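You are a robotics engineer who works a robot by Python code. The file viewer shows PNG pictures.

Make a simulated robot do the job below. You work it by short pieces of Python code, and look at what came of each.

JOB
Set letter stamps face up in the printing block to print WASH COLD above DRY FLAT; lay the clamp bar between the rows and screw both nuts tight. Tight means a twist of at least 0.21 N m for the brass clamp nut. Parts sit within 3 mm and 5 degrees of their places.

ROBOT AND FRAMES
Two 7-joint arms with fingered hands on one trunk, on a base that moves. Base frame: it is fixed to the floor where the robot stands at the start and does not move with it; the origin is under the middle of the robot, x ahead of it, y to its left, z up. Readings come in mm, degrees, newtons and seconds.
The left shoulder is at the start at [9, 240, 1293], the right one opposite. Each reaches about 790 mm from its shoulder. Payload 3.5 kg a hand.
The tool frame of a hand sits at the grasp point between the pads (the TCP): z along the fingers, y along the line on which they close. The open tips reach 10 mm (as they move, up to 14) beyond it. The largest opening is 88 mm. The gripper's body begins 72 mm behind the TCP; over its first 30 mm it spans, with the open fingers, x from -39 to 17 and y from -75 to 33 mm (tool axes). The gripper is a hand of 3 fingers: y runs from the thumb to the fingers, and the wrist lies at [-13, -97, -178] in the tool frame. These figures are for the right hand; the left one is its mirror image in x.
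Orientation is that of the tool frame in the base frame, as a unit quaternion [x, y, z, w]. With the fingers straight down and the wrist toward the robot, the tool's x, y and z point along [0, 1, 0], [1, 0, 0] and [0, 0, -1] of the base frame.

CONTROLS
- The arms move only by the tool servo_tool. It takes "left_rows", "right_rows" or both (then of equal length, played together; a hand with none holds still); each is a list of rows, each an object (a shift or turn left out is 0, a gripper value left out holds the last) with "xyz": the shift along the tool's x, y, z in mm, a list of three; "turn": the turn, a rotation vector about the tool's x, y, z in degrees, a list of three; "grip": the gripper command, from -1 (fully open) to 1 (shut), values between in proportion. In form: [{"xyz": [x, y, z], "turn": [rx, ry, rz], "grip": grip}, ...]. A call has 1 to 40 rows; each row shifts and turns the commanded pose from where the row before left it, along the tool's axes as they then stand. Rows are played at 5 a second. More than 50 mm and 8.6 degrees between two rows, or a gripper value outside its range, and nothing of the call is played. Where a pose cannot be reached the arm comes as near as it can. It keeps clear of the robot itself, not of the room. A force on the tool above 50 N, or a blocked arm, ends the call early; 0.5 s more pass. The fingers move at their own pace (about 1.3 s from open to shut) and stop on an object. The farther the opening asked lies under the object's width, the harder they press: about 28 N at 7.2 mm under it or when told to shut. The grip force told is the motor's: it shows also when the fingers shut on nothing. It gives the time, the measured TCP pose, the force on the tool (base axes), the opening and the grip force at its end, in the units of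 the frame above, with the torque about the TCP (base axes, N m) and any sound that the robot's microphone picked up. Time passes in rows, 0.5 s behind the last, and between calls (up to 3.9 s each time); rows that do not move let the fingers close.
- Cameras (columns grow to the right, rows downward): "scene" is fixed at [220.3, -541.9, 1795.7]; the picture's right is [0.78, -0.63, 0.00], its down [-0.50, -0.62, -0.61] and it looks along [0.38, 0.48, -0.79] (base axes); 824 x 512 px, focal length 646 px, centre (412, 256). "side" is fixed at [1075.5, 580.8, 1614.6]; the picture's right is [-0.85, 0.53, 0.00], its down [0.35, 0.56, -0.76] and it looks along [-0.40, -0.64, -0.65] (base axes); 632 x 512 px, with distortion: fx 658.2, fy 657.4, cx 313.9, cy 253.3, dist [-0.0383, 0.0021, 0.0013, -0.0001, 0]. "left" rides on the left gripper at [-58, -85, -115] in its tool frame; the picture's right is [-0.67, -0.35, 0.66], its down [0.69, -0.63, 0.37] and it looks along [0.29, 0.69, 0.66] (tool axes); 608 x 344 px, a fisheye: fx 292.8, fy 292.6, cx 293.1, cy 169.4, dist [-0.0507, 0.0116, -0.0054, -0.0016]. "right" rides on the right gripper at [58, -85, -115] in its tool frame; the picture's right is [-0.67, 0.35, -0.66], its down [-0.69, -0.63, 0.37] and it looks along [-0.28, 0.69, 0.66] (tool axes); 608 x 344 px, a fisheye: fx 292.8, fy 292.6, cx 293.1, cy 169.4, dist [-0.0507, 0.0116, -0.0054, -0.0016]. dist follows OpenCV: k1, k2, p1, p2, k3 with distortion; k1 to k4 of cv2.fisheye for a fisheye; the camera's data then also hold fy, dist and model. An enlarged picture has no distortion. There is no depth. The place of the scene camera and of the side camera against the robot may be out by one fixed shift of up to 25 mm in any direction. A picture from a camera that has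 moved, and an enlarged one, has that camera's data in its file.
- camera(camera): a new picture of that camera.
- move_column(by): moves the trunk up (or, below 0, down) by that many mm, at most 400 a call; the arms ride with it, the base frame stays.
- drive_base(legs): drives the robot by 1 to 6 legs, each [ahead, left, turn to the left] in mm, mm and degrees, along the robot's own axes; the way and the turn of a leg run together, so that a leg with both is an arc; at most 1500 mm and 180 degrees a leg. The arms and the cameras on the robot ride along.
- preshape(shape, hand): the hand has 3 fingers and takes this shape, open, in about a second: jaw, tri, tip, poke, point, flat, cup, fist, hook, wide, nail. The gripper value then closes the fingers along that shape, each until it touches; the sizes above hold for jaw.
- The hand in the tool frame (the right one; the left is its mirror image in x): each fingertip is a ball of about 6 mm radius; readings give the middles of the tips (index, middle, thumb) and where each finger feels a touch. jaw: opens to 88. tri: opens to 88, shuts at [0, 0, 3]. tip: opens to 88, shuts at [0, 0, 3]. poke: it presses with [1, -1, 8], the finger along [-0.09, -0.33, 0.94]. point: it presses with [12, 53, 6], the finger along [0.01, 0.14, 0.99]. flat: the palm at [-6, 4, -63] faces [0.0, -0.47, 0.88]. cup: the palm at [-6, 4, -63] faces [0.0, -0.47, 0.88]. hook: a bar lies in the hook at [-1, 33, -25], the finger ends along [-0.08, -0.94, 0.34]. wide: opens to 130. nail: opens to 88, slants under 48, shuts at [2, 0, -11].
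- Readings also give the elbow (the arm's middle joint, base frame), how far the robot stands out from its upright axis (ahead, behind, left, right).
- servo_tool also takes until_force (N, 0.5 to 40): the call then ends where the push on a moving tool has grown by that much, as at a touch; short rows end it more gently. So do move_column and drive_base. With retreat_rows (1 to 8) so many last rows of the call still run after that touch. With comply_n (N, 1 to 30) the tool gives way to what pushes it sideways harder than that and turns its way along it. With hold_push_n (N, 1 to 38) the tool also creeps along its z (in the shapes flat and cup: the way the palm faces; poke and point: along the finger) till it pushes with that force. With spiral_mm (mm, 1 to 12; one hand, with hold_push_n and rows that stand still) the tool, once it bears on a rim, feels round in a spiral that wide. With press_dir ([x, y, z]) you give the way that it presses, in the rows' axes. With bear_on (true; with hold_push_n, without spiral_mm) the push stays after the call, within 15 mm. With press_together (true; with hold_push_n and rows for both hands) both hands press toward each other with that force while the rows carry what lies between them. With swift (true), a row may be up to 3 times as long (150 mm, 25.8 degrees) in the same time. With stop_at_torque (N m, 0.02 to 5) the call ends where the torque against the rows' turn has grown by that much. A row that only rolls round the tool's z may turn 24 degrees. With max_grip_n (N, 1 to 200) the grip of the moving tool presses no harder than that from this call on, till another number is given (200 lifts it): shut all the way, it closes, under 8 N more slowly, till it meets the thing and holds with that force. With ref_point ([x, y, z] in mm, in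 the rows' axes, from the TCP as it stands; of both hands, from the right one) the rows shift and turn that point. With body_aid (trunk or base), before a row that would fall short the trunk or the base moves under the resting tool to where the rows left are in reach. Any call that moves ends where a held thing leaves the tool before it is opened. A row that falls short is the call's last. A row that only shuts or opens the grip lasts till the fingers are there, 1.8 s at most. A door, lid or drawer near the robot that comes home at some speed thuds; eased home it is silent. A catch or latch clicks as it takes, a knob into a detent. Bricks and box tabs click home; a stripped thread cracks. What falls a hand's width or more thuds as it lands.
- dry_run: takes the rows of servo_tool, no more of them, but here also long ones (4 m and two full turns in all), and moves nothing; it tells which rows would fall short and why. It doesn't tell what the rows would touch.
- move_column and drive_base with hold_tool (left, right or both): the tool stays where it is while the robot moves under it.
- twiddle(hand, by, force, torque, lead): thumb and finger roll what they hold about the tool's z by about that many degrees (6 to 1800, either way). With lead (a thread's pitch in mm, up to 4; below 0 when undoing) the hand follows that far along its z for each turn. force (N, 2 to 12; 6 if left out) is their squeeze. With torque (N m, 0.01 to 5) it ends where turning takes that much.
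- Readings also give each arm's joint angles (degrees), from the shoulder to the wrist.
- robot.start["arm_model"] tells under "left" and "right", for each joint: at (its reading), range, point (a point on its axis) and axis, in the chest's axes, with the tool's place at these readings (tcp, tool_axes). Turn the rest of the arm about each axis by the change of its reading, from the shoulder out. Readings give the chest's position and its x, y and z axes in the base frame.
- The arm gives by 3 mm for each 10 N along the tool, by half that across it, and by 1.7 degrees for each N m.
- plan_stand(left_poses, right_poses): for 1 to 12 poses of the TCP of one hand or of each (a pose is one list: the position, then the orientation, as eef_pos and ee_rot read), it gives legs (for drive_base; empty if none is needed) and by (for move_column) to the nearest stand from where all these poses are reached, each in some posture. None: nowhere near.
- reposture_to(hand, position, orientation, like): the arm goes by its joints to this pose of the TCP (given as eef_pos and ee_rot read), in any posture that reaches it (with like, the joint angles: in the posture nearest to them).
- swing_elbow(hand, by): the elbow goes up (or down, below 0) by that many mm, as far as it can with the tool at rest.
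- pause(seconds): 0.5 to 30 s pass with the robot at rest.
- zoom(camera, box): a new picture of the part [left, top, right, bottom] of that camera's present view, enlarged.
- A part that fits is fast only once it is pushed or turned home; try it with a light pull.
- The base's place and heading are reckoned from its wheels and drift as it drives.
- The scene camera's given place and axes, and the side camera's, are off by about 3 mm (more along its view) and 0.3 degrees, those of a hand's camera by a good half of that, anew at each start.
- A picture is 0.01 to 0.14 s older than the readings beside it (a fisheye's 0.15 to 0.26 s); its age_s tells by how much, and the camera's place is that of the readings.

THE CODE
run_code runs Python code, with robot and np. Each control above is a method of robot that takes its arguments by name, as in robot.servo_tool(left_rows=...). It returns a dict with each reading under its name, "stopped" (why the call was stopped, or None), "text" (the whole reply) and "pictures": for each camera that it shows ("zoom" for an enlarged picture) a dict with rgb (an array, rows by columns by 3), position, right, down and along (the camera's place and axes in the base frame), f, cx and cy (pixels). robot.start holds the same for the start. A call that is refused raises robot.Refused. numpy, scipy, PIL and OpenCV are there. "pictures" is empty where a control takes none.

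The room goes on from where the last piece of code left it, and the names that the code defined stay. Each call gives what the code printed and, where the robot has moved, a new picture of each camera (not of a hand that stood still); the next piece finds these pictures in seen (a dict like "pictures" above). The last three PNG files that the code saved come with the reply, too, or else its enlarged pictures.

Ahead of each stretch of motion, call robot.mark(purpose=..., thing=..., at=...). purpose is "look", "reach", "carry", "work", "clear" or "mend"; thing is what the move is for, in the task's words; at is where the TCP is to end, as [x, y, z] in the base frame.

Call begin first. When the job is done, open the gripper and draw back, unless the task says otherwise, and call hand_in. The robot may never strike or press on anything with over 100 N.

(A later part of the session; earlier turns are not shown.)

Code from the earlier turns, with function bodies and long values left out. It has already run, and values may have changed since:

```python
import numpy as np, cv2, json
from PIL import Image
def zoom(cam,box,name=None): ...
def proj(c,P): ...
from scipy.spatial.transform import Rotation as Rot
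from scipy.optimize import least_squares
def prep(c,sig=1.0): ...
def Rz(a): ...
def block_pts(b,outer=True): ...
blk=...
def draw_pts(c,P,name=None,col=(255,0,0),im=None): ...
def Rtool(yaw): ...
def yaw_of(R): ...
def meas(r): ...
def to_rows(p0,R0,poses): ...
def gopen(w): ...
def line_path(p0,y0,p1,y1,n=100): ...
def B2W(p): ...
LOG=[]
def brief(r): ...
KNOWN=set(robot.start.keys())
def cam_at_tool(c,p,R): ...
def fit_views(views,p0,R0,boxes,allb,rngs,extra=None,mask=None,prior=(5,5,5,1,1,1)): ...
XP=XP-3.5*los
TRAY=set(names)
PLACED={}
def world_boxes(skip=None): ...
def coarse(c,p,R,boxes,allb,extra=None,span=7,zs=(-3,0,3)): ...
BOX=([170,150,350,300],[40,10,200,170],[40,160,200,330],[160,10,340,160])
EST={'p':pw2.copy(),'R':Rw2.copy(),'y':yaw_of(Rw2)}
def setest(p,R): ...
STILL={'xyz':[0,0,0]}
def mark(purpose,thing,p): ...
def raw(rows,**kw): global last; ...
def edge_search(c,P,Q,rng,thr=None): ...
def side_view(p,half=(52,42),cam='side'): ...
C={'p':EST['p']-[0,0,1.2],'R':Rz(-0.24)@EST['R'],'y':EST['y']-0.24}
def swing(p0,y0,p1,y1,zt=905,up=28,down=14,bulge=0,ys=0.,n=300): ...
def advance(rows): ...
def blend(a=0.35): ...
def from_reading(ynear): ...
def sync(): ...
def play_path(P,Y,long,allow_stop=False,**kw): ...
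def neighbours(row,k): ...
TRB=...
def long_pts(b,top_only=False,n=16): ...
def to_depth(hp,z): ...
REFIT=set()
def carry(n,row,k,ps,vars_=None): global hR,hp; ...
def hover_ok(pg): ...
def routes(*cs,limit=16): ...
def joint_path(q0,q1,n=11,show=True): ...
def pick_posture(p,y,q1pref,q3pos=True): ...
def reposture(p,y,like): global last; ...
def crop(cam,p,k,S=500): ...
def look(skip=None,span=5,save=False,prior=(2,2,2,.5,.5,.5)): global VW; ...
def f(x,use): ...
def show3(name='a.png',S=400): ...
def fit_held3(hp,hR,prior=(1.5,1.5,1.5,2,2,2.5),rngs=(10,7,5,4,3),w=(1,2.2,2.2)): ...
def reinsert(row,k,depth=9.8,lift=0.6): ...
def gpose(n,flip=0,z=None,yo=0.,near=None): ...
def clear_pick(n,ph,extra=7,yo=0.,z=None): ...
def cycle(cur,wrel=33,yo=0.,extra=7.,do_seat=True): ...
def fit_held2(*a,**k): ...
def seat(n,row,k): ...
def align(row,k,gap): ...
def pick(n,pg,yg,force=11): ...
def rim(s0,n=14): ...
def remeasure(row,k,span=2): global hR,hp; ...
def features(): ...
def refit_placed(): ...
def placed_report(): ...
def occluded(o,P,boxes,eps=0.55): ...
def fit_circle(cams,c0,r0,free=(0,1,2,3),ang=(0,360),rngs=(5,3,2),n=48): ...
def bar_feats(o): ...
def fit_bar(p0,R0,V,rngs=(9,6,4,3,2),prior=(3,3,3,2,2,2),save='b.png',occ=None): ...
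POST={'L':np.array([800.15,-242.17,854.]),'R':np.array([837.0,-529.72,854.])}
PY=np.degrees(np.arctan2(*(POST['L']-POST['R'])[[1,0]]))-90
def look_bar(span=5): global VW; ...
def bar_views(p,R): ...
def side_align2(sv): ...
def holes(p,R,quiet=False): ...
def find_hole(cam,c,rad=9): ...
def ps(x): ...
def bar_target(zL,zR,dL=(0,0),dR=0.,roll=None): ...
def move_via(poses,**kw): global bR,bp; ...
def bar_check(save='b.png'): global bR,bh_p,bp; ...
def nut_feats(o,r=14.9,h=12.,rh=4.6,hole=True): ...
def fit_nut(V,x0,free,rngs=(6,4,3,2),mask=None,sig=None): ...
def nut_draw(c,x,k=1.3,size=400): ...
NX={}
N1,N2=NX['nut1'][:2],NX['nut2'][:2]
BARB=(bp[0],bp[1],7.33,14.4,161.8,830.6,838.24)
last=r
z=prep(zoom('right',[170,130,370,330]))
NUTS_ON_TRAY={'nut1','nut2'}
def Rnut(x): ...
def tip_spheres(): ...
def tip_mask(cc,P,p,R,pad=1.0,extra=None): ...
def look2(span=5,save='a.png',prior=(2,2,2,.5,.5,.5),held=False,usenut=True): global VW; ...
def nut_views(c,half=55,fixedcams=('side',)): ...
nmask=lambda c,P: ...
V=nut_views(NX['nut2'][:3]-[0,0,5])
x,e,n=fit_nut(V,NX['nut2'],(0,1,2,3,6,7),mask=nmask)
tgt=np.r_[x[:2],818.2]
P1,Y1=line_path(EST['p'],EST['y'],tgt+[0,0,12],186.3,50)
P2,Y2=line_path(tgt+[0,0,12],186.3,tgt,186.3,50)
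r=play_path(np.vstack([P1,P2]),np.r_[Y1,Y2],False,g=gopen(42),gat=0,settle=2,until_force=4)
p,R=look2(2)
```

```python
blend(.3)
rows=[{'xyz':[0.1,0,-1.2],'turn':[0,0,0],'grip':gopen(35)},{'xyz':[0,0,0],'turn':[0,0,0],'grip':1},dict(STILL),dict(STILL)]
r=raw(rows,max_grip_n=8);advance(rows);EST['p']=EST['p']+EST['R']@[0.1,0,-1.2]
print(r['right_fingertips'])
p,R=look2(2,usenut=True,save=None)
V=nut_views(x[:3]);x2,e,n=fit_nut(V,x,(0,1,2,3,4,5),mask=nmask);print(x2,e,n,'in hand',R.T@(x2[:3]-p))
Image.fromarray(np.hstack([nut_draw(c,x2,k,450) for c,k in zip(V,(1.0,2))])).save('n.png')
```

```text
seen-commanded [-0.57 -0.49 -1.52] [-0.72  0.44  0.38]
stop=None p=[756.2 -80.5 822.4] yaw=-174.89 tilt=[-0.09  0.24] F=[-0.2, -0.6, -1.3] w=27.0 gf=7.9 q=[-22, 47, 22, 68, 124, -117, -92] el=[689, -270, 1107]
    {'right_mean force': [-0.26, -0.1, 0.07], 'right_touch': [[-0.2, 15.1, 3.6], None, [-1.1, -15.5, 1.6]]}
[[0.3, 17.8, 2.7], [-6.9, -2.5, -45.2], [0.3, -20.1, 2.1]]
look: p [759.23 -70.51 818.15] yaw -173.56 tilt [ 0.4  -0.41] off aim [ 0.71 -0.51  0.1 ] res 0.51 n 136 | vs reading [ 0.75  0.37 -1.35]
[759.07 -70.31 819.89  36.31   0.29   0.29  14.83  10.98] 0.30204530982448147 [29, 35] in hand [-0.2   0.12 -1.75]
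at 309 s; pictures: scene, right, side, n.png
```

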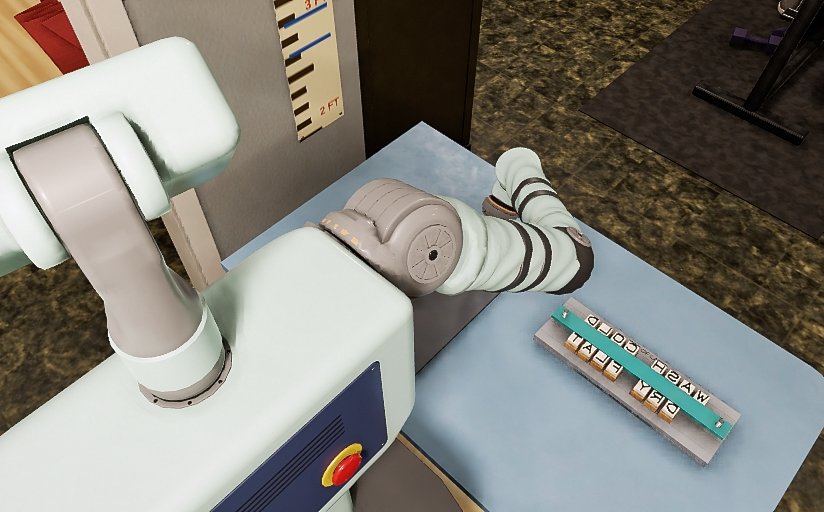

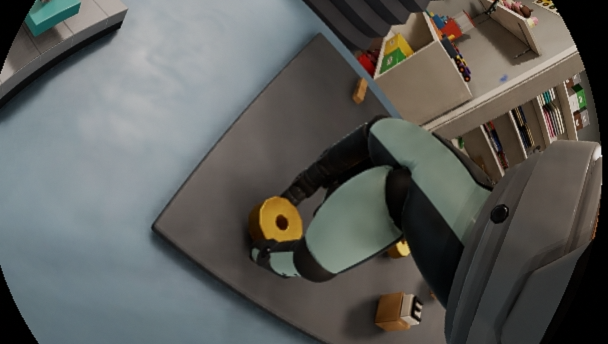

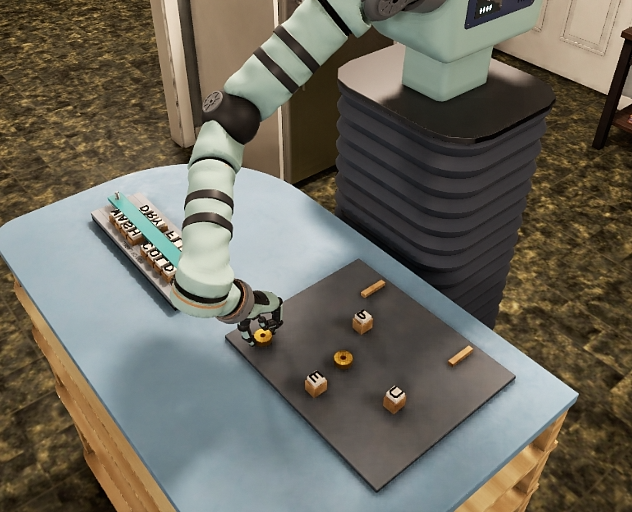

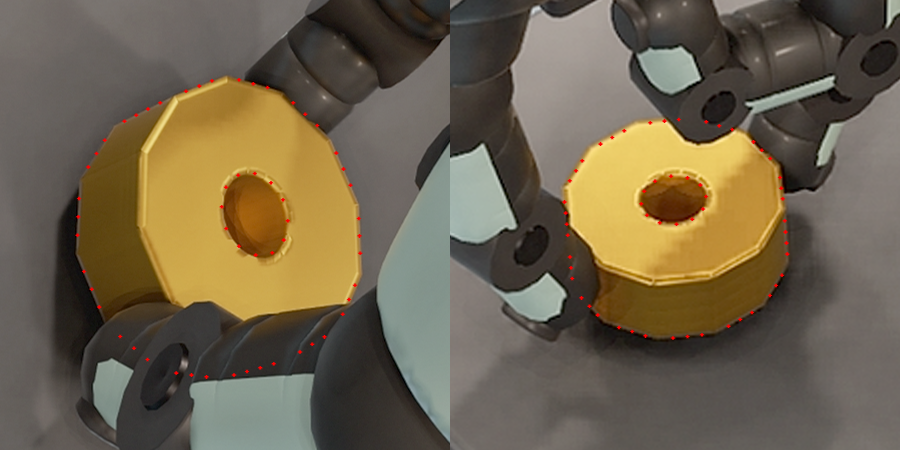

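```python
nh=R.T@(x2[:3]-p);nRh=R.T@Rnut(x2);NUTS_ON_TRAY.discard('nut2');blend(.3)
mark('carry','brass clamp nut',np.r_[POST['L'][:2],864.])
P,Y=swing(C['p'],C['y'],np.r_[POST['L'][:2],872.],186.5,zt=888,up=24,down=6,bulge=None)
r=play_path(P,Y,True,settle=2)
print(r['right_fingertips'],r.get('right_touch'),r.get('right_mean force'))
def nut_check(k,span=3,cams=('side',),save='n.png',h=None):
    global nh,nRh,xn
    p,R=look2(span,held=True,save=None);c=p+R@nh;Rn=R@nRh
    yaw=np.degrees(np.arctan2(Rn[1,0],Rn[0,0]));rv=np.degrees(Rot.from_matrix(Rn@Rz(-yaw)).as_rotvec())
    V=nut_views(c-[0,0,6],fixedcams=cams);res=[fit_nut(V,[*c,yaw+d,rv[0],rv[1],14.85,11.],(0,1,2,3,4,5),mask=nmask,rngs=(10,6,4,3,2)) for d in(0,-10,10)]
    xn,e,n=min(res,key=lambda t:t[1]/np.sqrt(sum(t[2])));nh=R.T@(xn[:3]-p);nRh=R.T@Rnut(xn);b=xn[:3]-11*Rnut(xn)[:,2]
    print('nut',xn[:6],'res %.2f'%e,n,'in hand',nh,'| body bottom vs post top',b-POST[k])
    ims=[]
    for cam,kk in zip(V,(1.3,3,3)):
        cc=crop(cam,xn[:3]-[0,0,9],kk,450);Rn=Rnut(xn);P,T=nut_feats(Rn.T@(np.array(cam['position'])-xn[:3]),xn[6],xn[7]);a=np.radians(np.arange(0,360,30));U=np.c_[np.cos(a),np.sin(a),0*a]
        ims.append(draw_pts(cc,np.vstack([xn[:3]+np.vstack([P,4.3*U])@Rn.T,POST[k]+3*U,POST[k]+4.45*U-[0,0,15.7]])))
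    Image.fromarray(np.hstack(ims)).save(save);return b-POST[k]
d=nut_check('L',5)
```

```text
seen-commanded [ 0.32 -0.84 -0.96] [-0.28 -0.38  0.11]
11 rows stop=None p=[ 795.3 -253.1  873.3] yaw=-174.89 tilt=[-0.09  0.24] F=[0.2, -0.8, -0.5] w=25.5 gf=7.5 q=[-47, 43, 37, 75, 133, -125, -102] el=[677, -386, 1164] | reading-aim [ 0.36 -0.62 -1.6 ]
[[0.3, 17.8, 2.7], [-7.2, -1.9, -49.0], [0.3, -18.2, 1.8]] [[0.2, 14.4, 2.6], None, [0.0, -14.9, 1.5]] [0.2, 0.23, -1.16]
look: p [ 800.68 -242.5   871.37] yaw -173.59 tilt [-0.64 -0.11] off aim [ 0.53 -0.33 -0.63] res 0.37 n 276 | vs reading [0.17 0.29 0.97]
nut [ 799.89 -239.77  871.55   37.94   -3.06    0.7 ] res 0.39 [25, 33] in hand [-2.8   0.47 -0.18] | body bottom vs post top [-0.39  1.81  6.56]
at 311 s; pictures: scene, right, side, n.png
```

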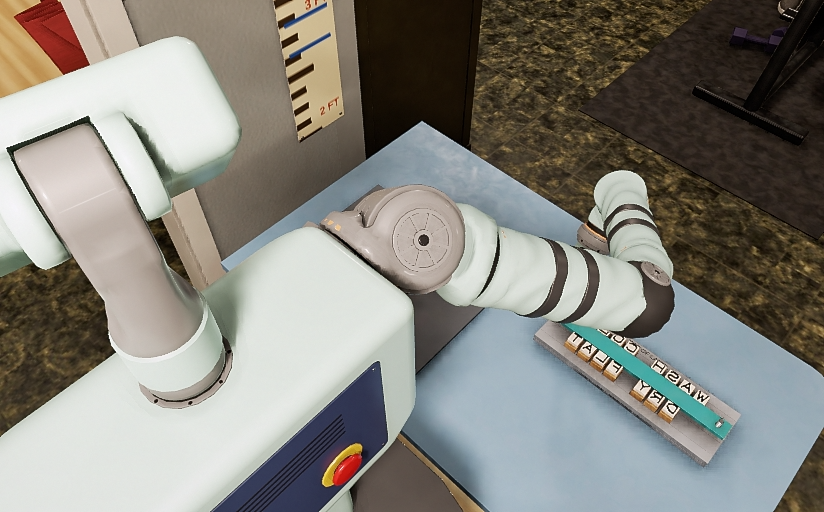

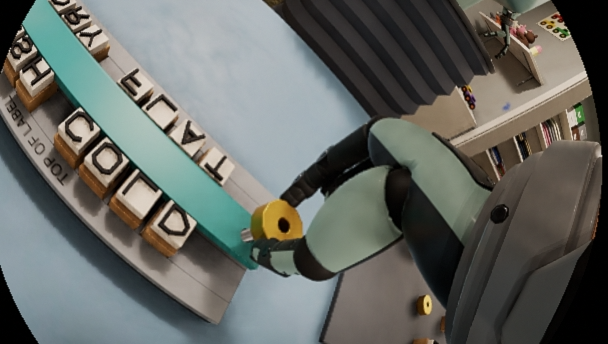

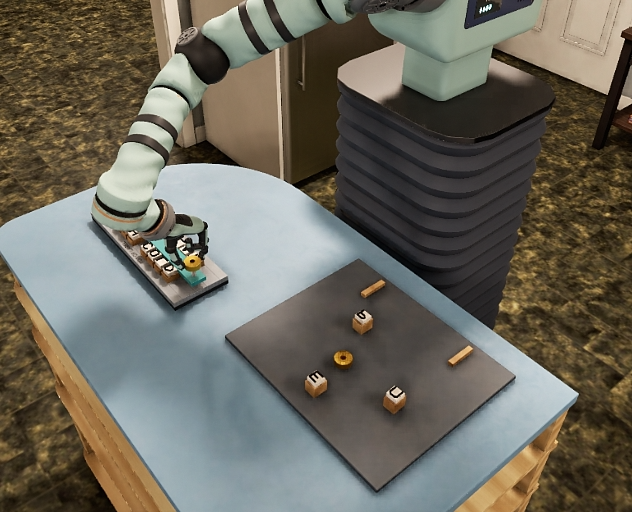

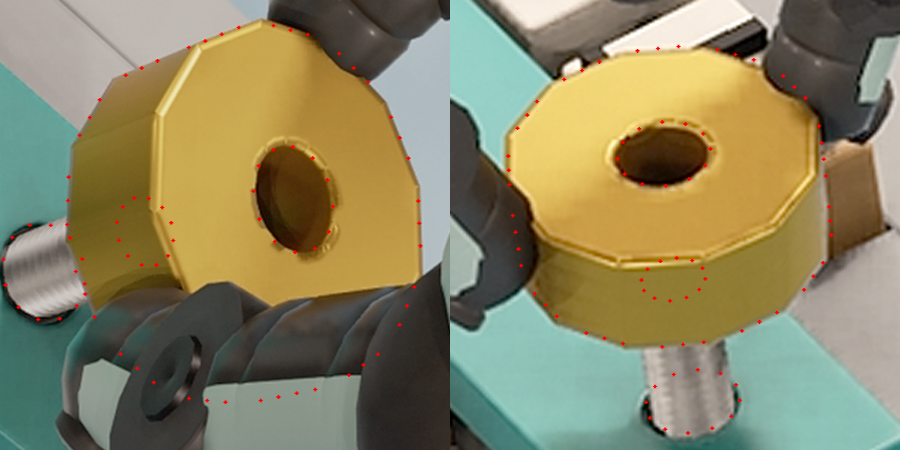

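```python
def nut_feats(o,r=14.9,h=11.,rh=4.25,hole=True):
    P=[];T=[];a=np.radians(np.arange(12)*30+15);Vx=r*np.c_[np.cos(a),np.sin(a),0*a];vis=[]
    for i in range(12):
        A,B=Vx[i-1],Vx[i];m=(A+B)/2;vis.append((o-m)[:2]@m[:2]>0)
    for i in range(12):
        A,B=Vx[i-1],Vx[i];t=(B-A)/np.linalg.norm(B-A)
        for s in(.15,.38,.62,.85):
            q=A+(B-A)*s
            if vis[i]: P.append(q-[0,0,h]);T.append(t)
            else: P.append(q);T.append(t)
        if vis[i]!=vis[(i+1)%12]:
            for s in(.15,.3,.45,.6,.75,.9): P.append(B-[0,0,h*s]);T.append([0,0,1.])
    if hole:
        for b in np.radians(np.arange(0,360,15)): P.append([rh*np.cos(b),rh*np.sin(b),-.1]);T.append([-np.sin(b),np.cos(b),0])
    return np.array(P),np.array(T)
V=nut_views(xn[:3]-[0,0,6]);p,R=EST['p'],EST['R']
for c0 in(p+R@[-.2,.1,-1.8],xn[:3],xn[:3]+[1,0,0]):
    for Vs,nm in((V,'both'),(V[:1],'hand'),(V[1:],'side')):
        xx,e,n=fit_nut(Vs,[*c0,36.4,0,0,14.85,11.],(0,1,2,3,4,5),mask=nmask,rngs=(12,8,6,4,3,2));print(nm,xx[:6],'%.2f'%e,n,R.T@(xx[:3]-p))
xx,e,n=fit_nut(V,[*(xn[:3]+[1,0,0]),36.4,0,0,14.85,11.],(0,1,2,3,4,5),mask=nmask,rngs=(12,8,6,4,3,2))
Image.fromarray(np.hstack([nut_draw(c,xx,k,600) for c,k in zip(V,(1.0,2.4))])).save('n.png')
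```

```text
both [ 800.06 -239.75  871.68   33.3    -3.13   -0.11] 0.44 [58, 71] [-2.81  0.31 -0.31]
hand [ 800.21 -240.02  872.21   35.08   -3.03   -0.46] 0.22 [56] [-2.52  0.2  -0.84]
side [ 801.2  -236.7   874.36   34.19   -2.67   -0.58] 0.26 [68] [-5.7  -1.13 -3.01]
both [ 800.06 -239.75  871.68   33.34   -3.17   -0.09] 0.44 [58, 70] [-2.81  0.31 -0.31]
hand [ 800.19 -240.01  872.19   35.03   -3.03   -0.45] 0.21 [56] [-2.53  0.21 -0.82]
side [ 801.19 -236.75  874.31   34.25   -2.59   -0.58] 0.28 [69] [-5.66 -1.11 -2.96]
both [ 800.06 -239.75  871.68   33.28   -3.18   -0.09] 0.44 [58, 70] [-2.81  0.31 -0.31]
hand [ 800.19 -240.01  872.18   35.04   -3.03   -0.45] 0.22 [56] [-2.53  0.21 -0.82]
side [ 801.3  -236.41  874.63   34.26   -2.58   -0.62] 0.27 [70] [-5.98 -1.26 -3.28]
at 311 s; pictures: n.png
```

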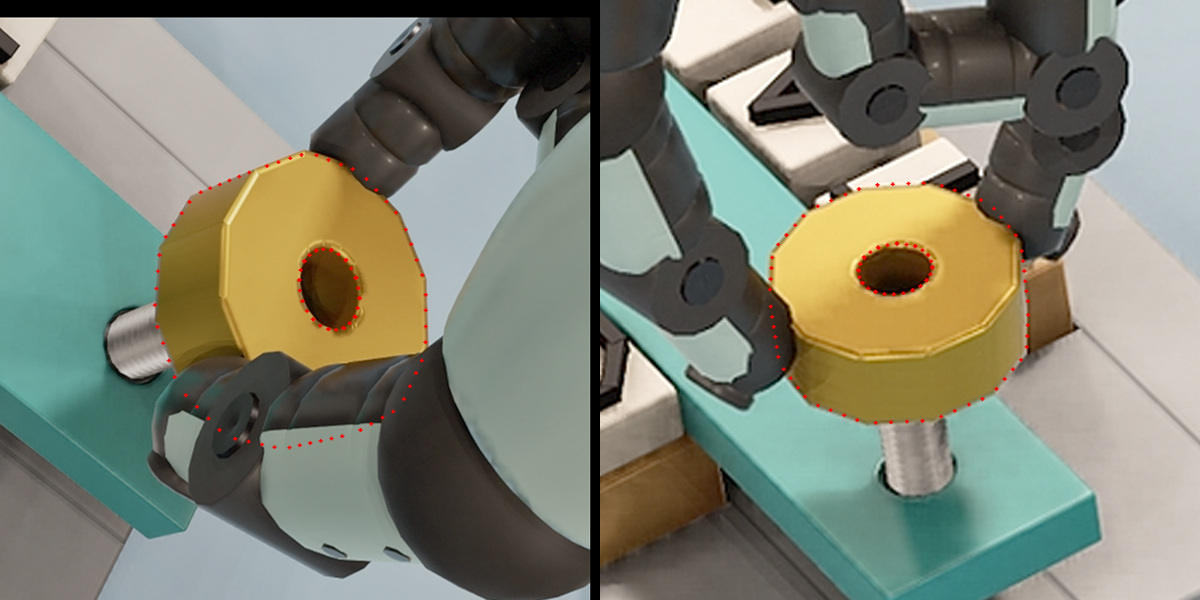

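```python
def nut_check(k,span=3,cams=('side',),save='n.png',fixw=.6):
    global nh,nRh,xn
    p,R=look2(span,held=True,save=None);blend(.25);c=p+R@nh;Rn=R@nRh
    yaw=np.degrees(np.arctan2(Rn[1,0],Rn[0,0]));rv=np.degrees(Rot.from_matrix(Rn@Rz(-yaw)).as_rotvec())
    V=nut_views(c-[0,0,6],fixedcams=cams);V=V[:1]+[side_align2(v) for v in V[1:]]
    for v in V[1:]: v['w']=fixw
    res=[fit_nut(V,[*c,yaw+d,rv[0],rv[1],14.85,11.],(0,1,2,3,4,5),mask=nmask,rngs=(10,6,4,3,2)) for d in(0,-10,10)]
    xn,e,n=min(res,key=lambda t:t[1]/np.sqrt(sum(t[2])));nh=R.T@(xn[:3]-p);nRh=R.T@Rnut(xn);b=xn[:3]-11*Rnut(xn)[:,2]
    print('nut',xn[:6],'res %.2f'%e,n,'in hand',nh,'| body bottom vs post top',b-POST[k])
    xh=fit_nut(V[:1],xn,(0,1,2,3,4,5),mask=nmask,rngs=(4,3,2))[0];print('   hand cam alone',xh[:6],xh[:3]-11*Rnut(xh)[:,2]-POST[k])
    ims=[]
    for cam,kk in zip(V,(1.3,3,3)):
        cc=crop(cam,xn[:3]-[0,0,9],kk,450);Rn=Rnut(xn);P,T=nut_feats(Rn.T@(np.array(cam['position'])-xn[:3]),xn[6],xn[7]);a=np.radians(np.arange(0,360,30));U=np.c_[np.cos(a),np.sin(a),0*a]
        ims.append(draw_pts(cc,np.vstack([xn[:3]+P@Rn.T,POST[k]+3*U,POST[k]+4.*U-[0,0,15.7]])))
    Image.fromarray(np.hstack(ims)).save(save);return b-POST[k]
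def nut_target(k,zb,d=(0,0),level=1.):
    """tool pose that puts the body's underside zb over the post top, the nut upright"""
    ax=EST['R']@nRh[:,2];rv=np.cross(ax,[0,0,1.])*level;Q=Rot.from_rotvec(rv).as_matrix();Rt=Q@EST['R']
    b=POST[k]+[d[0],d[1],zb];return b-Rt@(nh-11*nRh[:,2]),Rt
def move_n(poses,**kw):
    rows=to_rows(EST['p'],EST['R'],[(p,R,None) for p,R in poses]);r=raw(rows+kw.pop('tail',[dict(STILL),dict(STILL)]),**kw)
    if r['stopped']: from_reading(EST['y']);sync()
    else: advance(rows);setest(*poses[-1])
    return r
nh=EST['R'].T@(xx[:3]-EST['p']);nRh=EST['R'].T@Rnut(xx)
d=nut_check('L',0)
```

```text
look: p [ 800.67 -242.5   871.37] yaw -173.59 tilt [-0.63 -0.12] off aim [-0.01 -0.    0.  ] res 0.36 n 278 | vs reading [0.16 0.29 0.97]
   seen-commanded [ 0.52 -0.33 -0.63] [-0.12  0.63 -0.09]
nut [ 800.05 -239.88  871.9    34.27   -3.11   -0.11] res 0.29 [57, 70] in hand [-2.68  0.32 -0.53] | body bottom vs post top [-0.08  1.7   6.92]
   hand cam alone [ 800.19 -240.02  872.2    35.06   -3.06   -0.45] [0.13 1.57 7.21]
at 311 s; pictures: n.png
```

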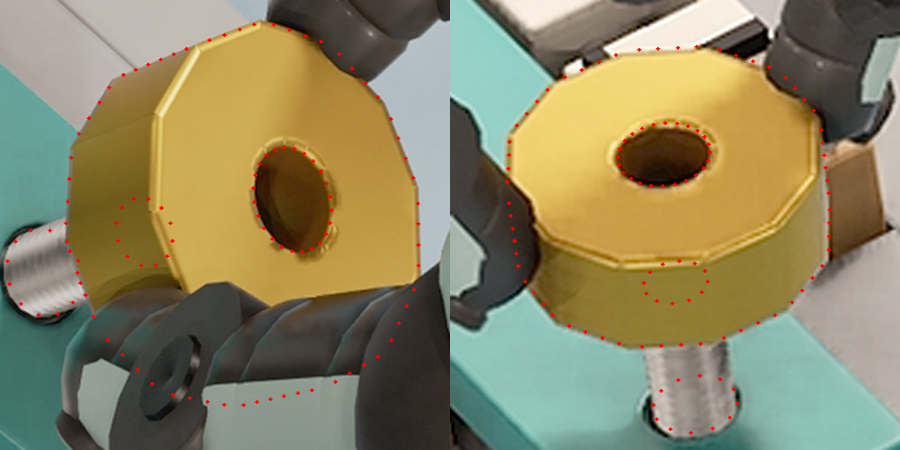

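```python
t1=nut_target('L',5.6,d=(0,.8),level=.5);t2=nut_target('L',4.6,d=(0,0.1))
r=move_n([t1,t2],until_force=2)
d=nut_check('L',2)
```

```text
stop=None p=[ 794.9 -256.1  870.7] yaw=-174.98 tilt=[-0.06  3.32] F=[-0.9, -0.1, -0.8] w=25.5 gf=8.4 q=[-48, 41, 39, 75, 132, -125, -105] el=[668, -390, 1155]
    {'right_mean force': [-0.11, -0.01, -0.51], 'right_touch': [[0.8, 14.2, 3.2], None, [0.5, -15.4, 2.1]]}
look: p [ 800.56 -244.5   868.85] yaw -173.59 tilt [-0.56  2.89] off aim [-0.2   0.17 -0.08] res 0.35 n 274 | vs reading [0.4  1.3  1.05]
   seen-commanded [ 0.17 -0.09 -0.55] [-0.19  0.3  -0.1 ]
nut [ 800.19 -242.09  870.     34.9    -0.07   -0.67] res 0.25 [56, 71] in hand [-2.49  0.11 -1.02] | body bottom vs post top [0.17 0.07 5.  ]
   hand cam alone [ 799.93 -241.94  869.66   35.02   -0.18   -0.33] [-0.15  0.2   4.66]
at 313 s; pictures: scene, right, side, n.png
```

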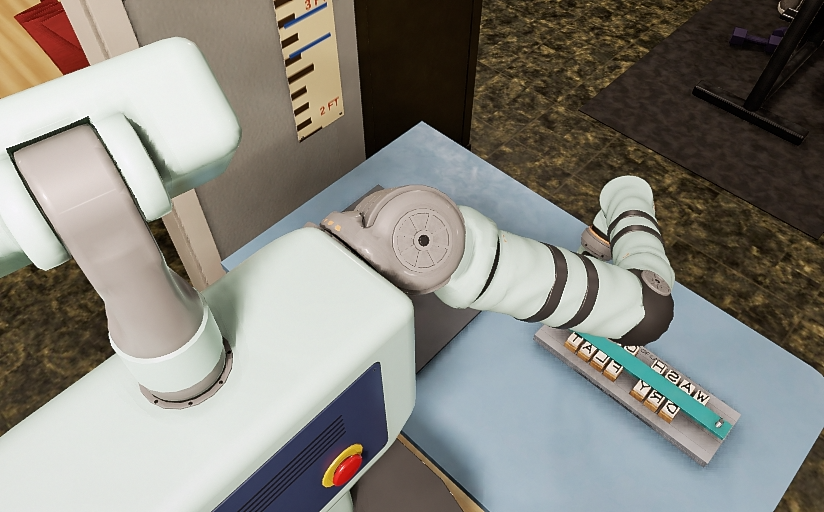

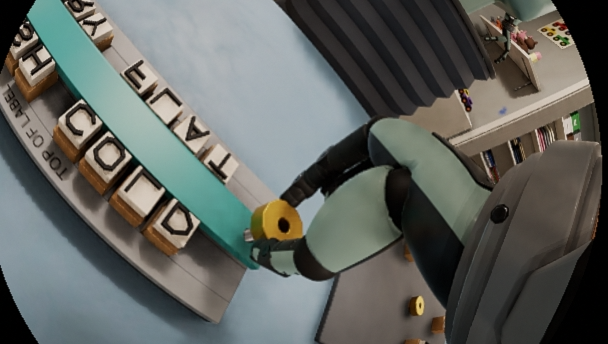

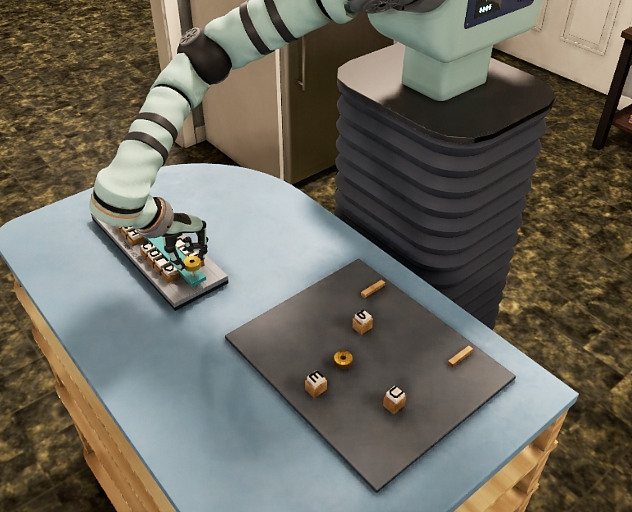

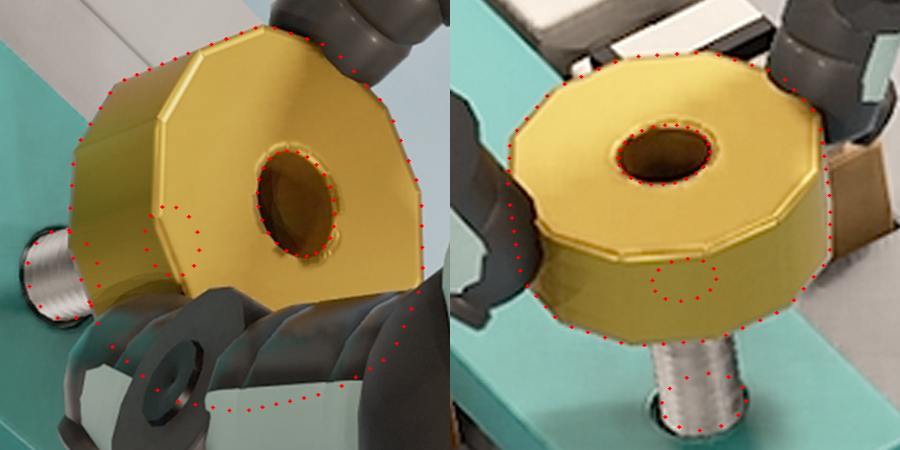

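```python
T=[nut_target('L',z,d=(0.0,0.0),level=0.) for z in np.arange(3.6,-7.1,-1.1)]
r=move_n(T,until_force=2)
print(r['text'][:200])
d=nut_check('L',3)
```

```text
stop=stopped in row 11 (right hand): the force on the tool changed by as much as was asked; the commanded pose now lies on the row's line, as far along as the tool got p=[ 794.  -254.9  860.3] yaw=-174.98 tilt=[-0.06  3.32] F=[1.2, -0.7, -3.0] w=25.1 gf=7.9 q=[-46, 41, 39, 73, 130, -124, -106] el=[664, -387, 1148]
    {'right_touch': [[0.0, 13.7, 2.4], None, [0.8, -14.4, 3.3]], 'stopped in row 11 (right hand)': "the force on the tool changed by as much as was asked; the commanded pose now lies on the row's line, as far along as the tool got"}
clock: 315.3
left_eef_pos: [-253.6, 3.8, 1114.8]
left_ee_rot: [-0.058, 0.998, 0.0, 0.0]
left_wrist_force: [-0.2, 0.5, -0.1]
left_torque: [0.03, 0.02, -0.05]
left_width: 87.5
left_gripper_force: 0.2
le
look: p [ 800.55 -244.69  857.94] yaw -173.83 tilt [-0.72  3.15] off aim [ 1.31 -0.08  0.54] res 0.50 n 259 | vs reading [ 1.31 -0.08  0.54]
   seen-commanded [ 1.31 -0.08  0.54] [-0.17  0.59  0.17]
nut [ 800.49 -241.99  858.08   33.77   -0.03    1.07] res 0.29 [57, 73] in hand [-2.7  -0.23  0.02] | body bottom vs post top [ 0.13  0.18 -6.92]
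   hand cam alone [ 801.34 -242.48  859.12   34.41    0.12    0.47] [ 1.1  -0.28 -5.88]
at 315 s; pictures: scene, right, side, n.png
```

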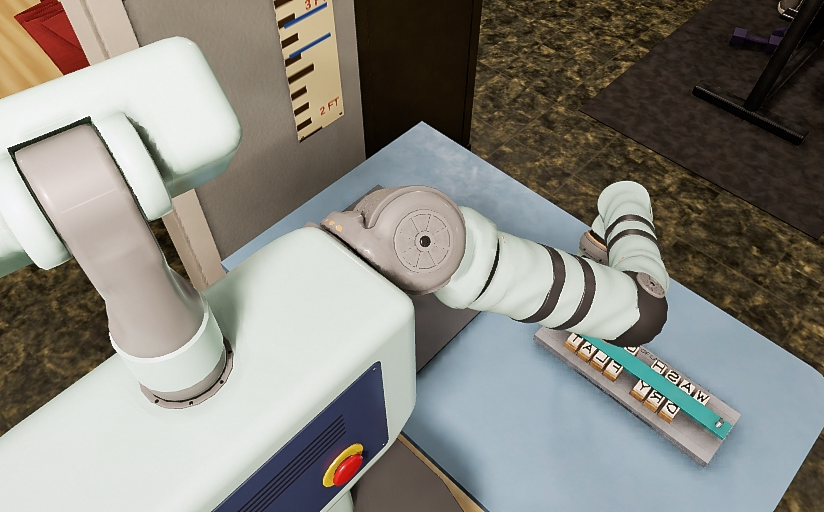

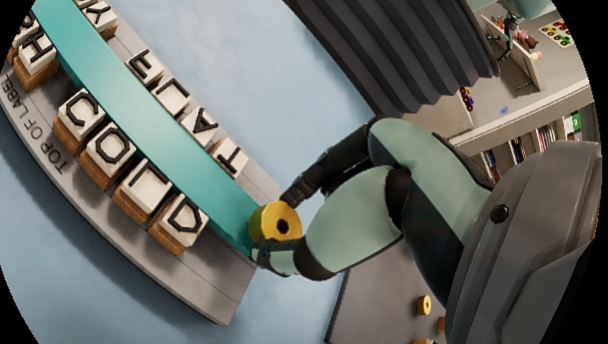

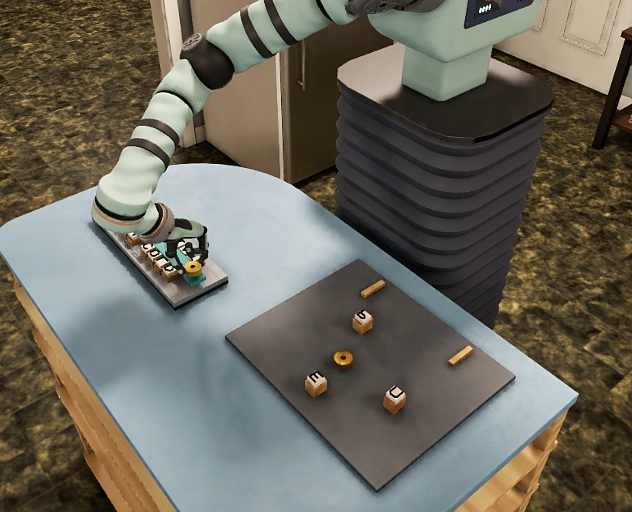

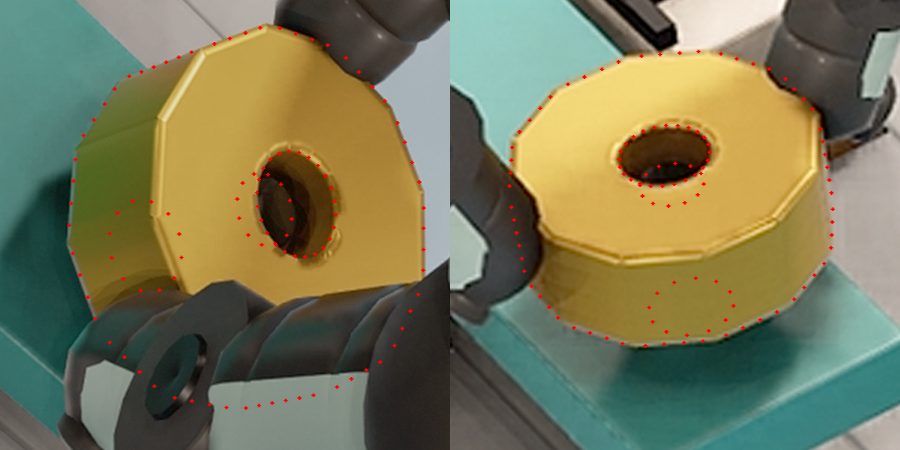

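```python
mark('work','brass clamp nut',np.r_[POST['L'][:2],851.])
tgt=np.r_[POST['L'][:2],856.8]
rows=[{'xyz':[0,0,0],'turn':[0,0,0],'grip':gopen(37)}]+to_rows(EST['p'],EST['R'],[(tgt,Rtool(186.3),None)])+[dict(STILL),dict(STILL)]
r=raw(rows);assert not r['stopped'];advance(rows);setest(tgt,Rtool(186.3));print(r['right_fingertips'])
def nut_state(k,span=2,cams=('side',),save='n.png',z0=None):
    """the nut on its post: height and turn"""
    global xn
    p,R=look2(span,held=True,save=None);blend(.25);z0=xn[2] if z0 is None else z0
    V=nut_views(np.r_[POST[k][:2],z0-5],fixedcams=cams);V=V[:1]+[side_align2(v) for v in V[1:]]
    for v in V[1:]: v['w']=.8
    res=[fit_nut(V,[*POST[k][:2],z0+dz,y,0,0,14.85,11.],(0,1,2,3,4,5),mask=nmask,rngs=(8,5,3,2),sig=[.3,.3,5,20,1,1,1,1]) for y in(0,10,20) for dz in(-2,0,2)]
    xn,e,n=min(res,key=lambda t:t[1]/sum(t[2]));print('nut',xn[:6],'res %.2f'%e,n,'in hand',R.T@(xn[:3]-p))
    print('   single views z',[round(fit_nut([v],[*POST[k][:2],xn[2],xn[3],0,0,14.85,11.],(2,3),mask=nmask,rngs=(4,3,2))[0][2],2) for v in V])
    Image.fromarray(np.hstack([nut_draw(c,xn,kk,450) for c,kk in zip(V,(1.4,3.2,3.2))])).save(save);return xn
nut_state('L')
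```

```text
stop=None p=[ 793.4 -253.4  860.1] yaw=-174.90 tilt=[0.55 0.43] F=[0.1, 0.7, -0.1] w=35.8 gf=0.1 q=[-46, 42, 37, 74, 129, -124, -103] el=[668, -383, 1151]
    {'right_mean force': [-0.28, 0.01, -0.17]}
[[0.0, 23.9, 2.7], [-6.7, -3.2, -39.0], [0.5, -24.5, 3.0]]
look: p [ 799.82 -242.36  858.53] yaw -173.83 tilt [0.17 0.37] off aim [-0.33 -0.19  1.73] res 0.34 n 247 | vs reading [1.2  0.77 1.33]
   seen-commanded [ 0.64 -0.25  2.14] [0.25 0.27 0.  ]
nut [ 800.46 -241.93  858.06    3.47   -0.08    1.3 ] res 0.31 [68, 83] in hand [-0.35 -0.68  0.47]
   single views z [np.float64(858.04), np.float64(857.73)]
at 317 s; pictures: scene, right, side, n.png
```

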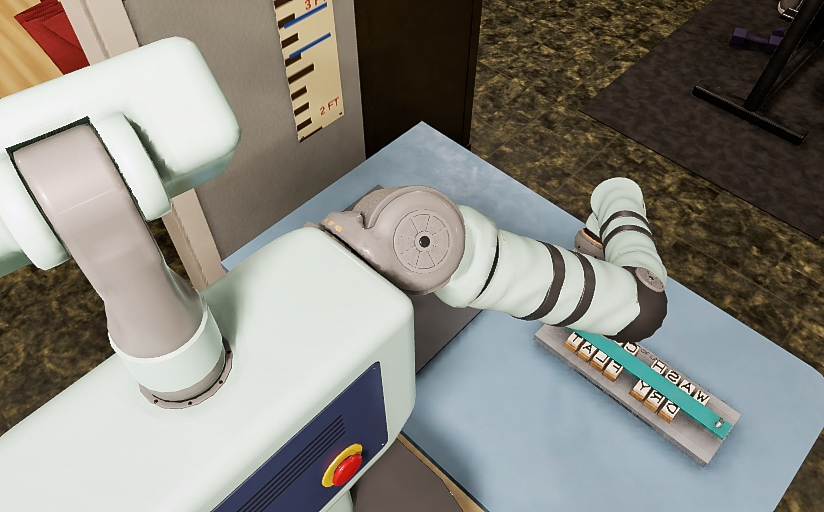

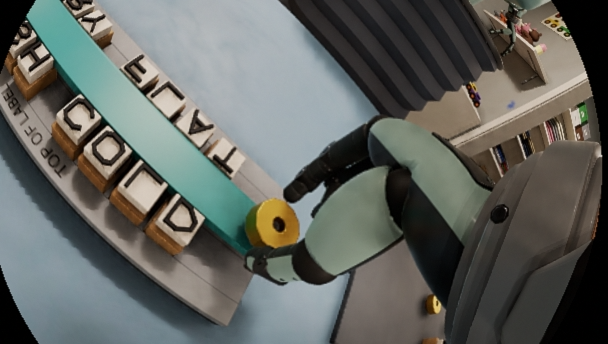

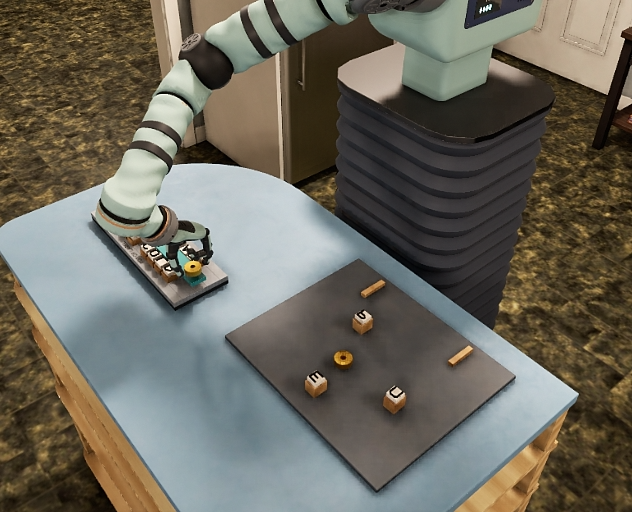

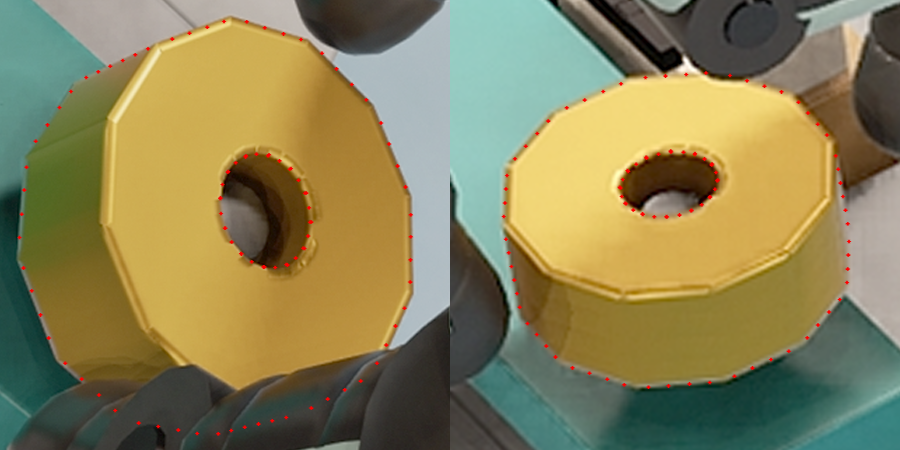

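```python
rows=[{'xyz':[-0.4,-0.3,2.3],'turn':[0,0,0]}]
r=raw(rows,max_grip_n=200);advance(rows);EST['p']=EST['p']+EST['R']@[-0.4,-0.3,2.3]
def tw(**kw):
    global last
    z0=meas(last)[0][2];r=robot.twiddle(hand='right',**kw);last=r;LOG.append(r);t=r['text']
    print(t[:t.find('clock')]);print(brief(r),r['right_torque'],r['right_fingertips']);print({k:v for k,v in r.items() if k not in KNOWN and not k.startswith('left')});print('clock',r['clock'],'dz read',meas(r)[0][2]-z0)
    return r
r=tw(by=720,lead=1.25,torque=0.12,force=6)
EST['p']=EST['p']-[0,0,2.5];C['p']=C['p']-[0,0,2.5]
nut_state('L',3,z0=xn[2]-2.5)
```

```text
stop=None p=[ 793.7 -251.8  857.6] yaw=-174.90 tilt=[0.3 0.5] F=[0.4, 0.1, 0.2] w=35.9 gf=0.0 q=[-45, 42, 37, 74, 129, -124, -104] el=[670, -386, 1148]

stop=None p=[ 795.1 -253.   855.3] yaw=-174.90 tilt=[0.46 0.51] F=[-1.0, -1.0, -0.3] w=29.9 gf=0.0 q=[-45, 42, 37, 73, 129, -124, -104] el=[668, -382, 1148] [0.0, 0.01, -0.03] [[5.6, 22.2, 3.7], [-7.4, -2.5, -42.2], [-6.0, -22.0, 3.0]]
{'right_mean force': [0.02, 0.46, -0.04], 'fingers rolled': 719.0, 'strokes': 19}
clock 357.9 dz read -2.300000000000068
look: p [ 800.29 -241.61  853.09] yaw -173.81 tilt [0.03 0.36] off aim [ 0.21  0.3  -0.64] res 0.41 n 238 | vs reading [-0.02  1.08  0.69]
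   seen-commanded [0.68 0.12 0.96] [0.17 0.35 0.02]
nut [ 800.39 -242.04  854.53   25.79    0.08    1.55] res 0.34 [69, 69] in hand [ 0.43 -0.06 -1.44]
   single views z [np.float64(854.56), np.float64(854.3)]
at 358 s; pictures: scene, right, side, n.png
```

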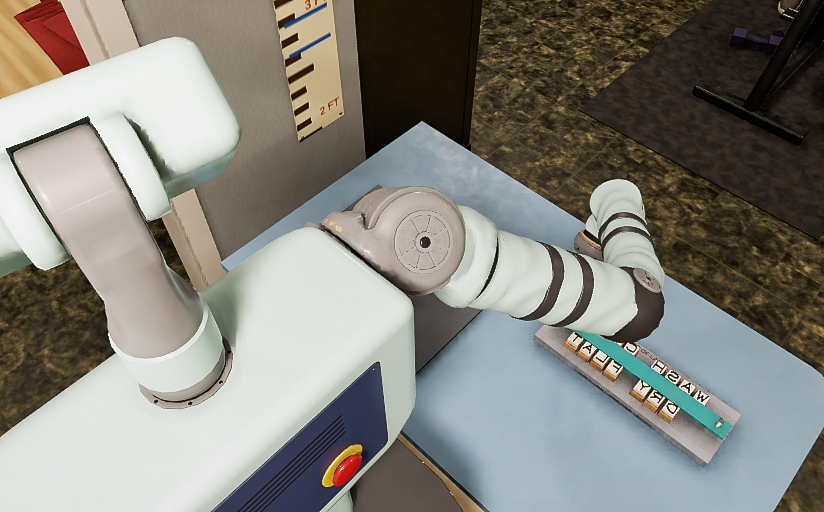

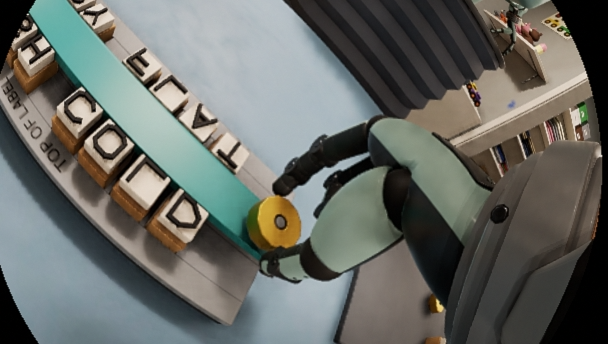

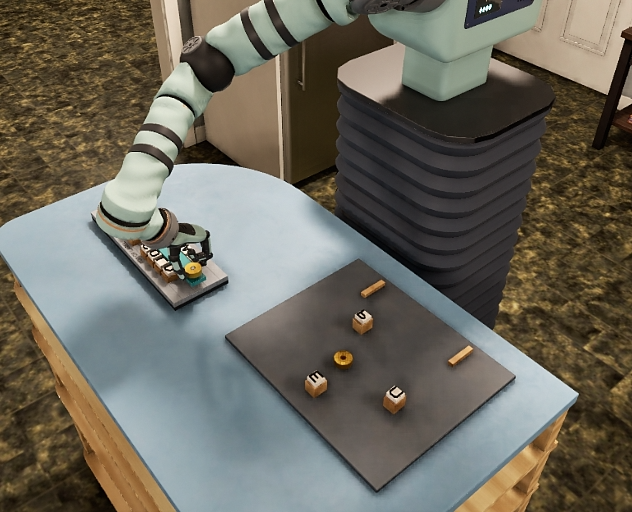

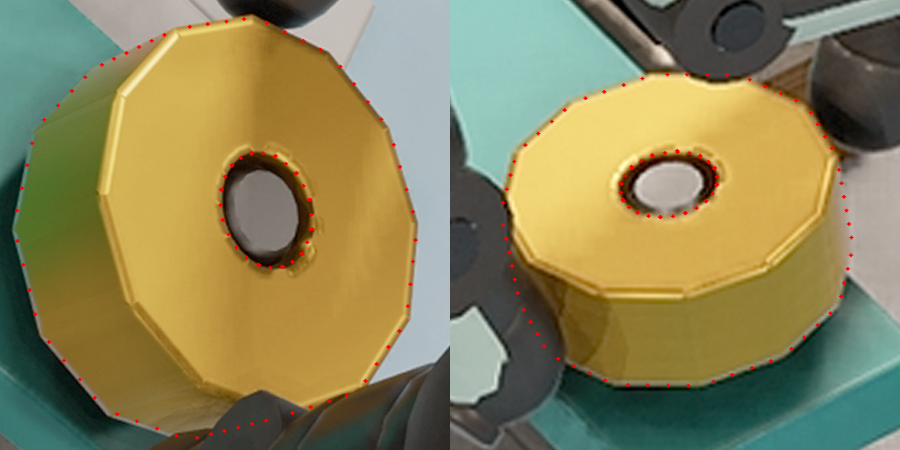

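```python
def bar_end_z(k,cam):
    c=POST[k]+[0,0,-16];V=side_align2(side_view(c+Rz(PY)@[0,(-15 if k=='L' else 20),0],half=(60,42) if cam=='scene' else (52,42),cam=cam));s=1 if k=='L' else -1
    P=[];T=[]
    for sx in(-1,1):
        for t in np.linspace(122,160,10): P.append((sx*14.4,s*t,0));T.append((0,1,0))
    for t in np.linspace(-12,12,10): P.append((t,s*161.8,0));T.append((1,0,0))
    P=np.array(P)@Rz(BARB[2]).T+[BARB[0],BARB[1],838.24];T=np.array(T,float)@Rz(BARB[2]).T;dz=0
    for rng in(6,4,2):
        tg,n,ok=edge_search(V,P+[0,0,dz],P+[0,0,dz]+.3*T,rng)
        s_=least_squares(lambda x:((proj(V,P+[0,0,x[0]])-tg)*n).sum(1)[ok],[dz],loss='cauchy',f_scale=.5);dz=s_.x[0]
    return dz,ok.sum(),draw_pts(crop(V,c,2.4,400),P+[0,0,dz])
a=bar_end_z('R','scene');print('right end before',a[:2])
r=tw(by=300,lead=1.75,torque=0.1,force=6)
EST['p']=EST['p']-[0,0,1.46];C['p']=C['p']-[0,0,1.46]
nut_state('L',2,z0=xn[2]-1.5)
b=bar_end_z('R','scene');print('right end after',b[:2])
Image.fromarray(np.hstack([a[2],b[2],crop(side_view(np.r_[N2,806.]),np.r_[N2,806.],2,400)['rgb']])).save('c.png')
```

```text
right end before (np.float64(-0.04285569709826273), np.int64(30))

stop=None p=[ 795.2 -252.2  854.9] yaw=-174.90 tilt=[0.46 0.51] F=[0.1, 0.3, 0.1] w=30.4 gf=0.0 q=[-45, 42, 37, 73, 128, -124, -104] el=[669, -382, 1148] [-0.01, -0.02, 0.04] [[6.8, 22.3, 4.7], [-6.5, -2.4, -43.3], [-7.0, -21.4, 3.0]]
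{'right_mean force': [0.86, 0.28, -0.14], 'fingers rolled': 297.0, 'strokes': 8}
clock 376.7 dz read -0.39999999999997726
look: p [ 800.53 -241.3   851.9 ] yaw -173.79 tilt [-0.28  0.31] off aim [0.24 0.32 0.26] res 0.44 n 235 | vs reading [ 0.13  0.6  -0.1 ]
   seen-commanded [0.75 0.41 0.98] [0.08 0.56 0.04]
nut [ 800.49 -242.12  853.12    1.      0.31    1.76] res 0.37 [70, 66] in hand [ 0.81  0.13 -1.23]
   single views z [np.float64(853.16), np.float64(852.9)]
right end after (np.float64(-0.02690579354115872), np.int64(30))
at 377 s; pictures: scene, side, n.png, c.png
```

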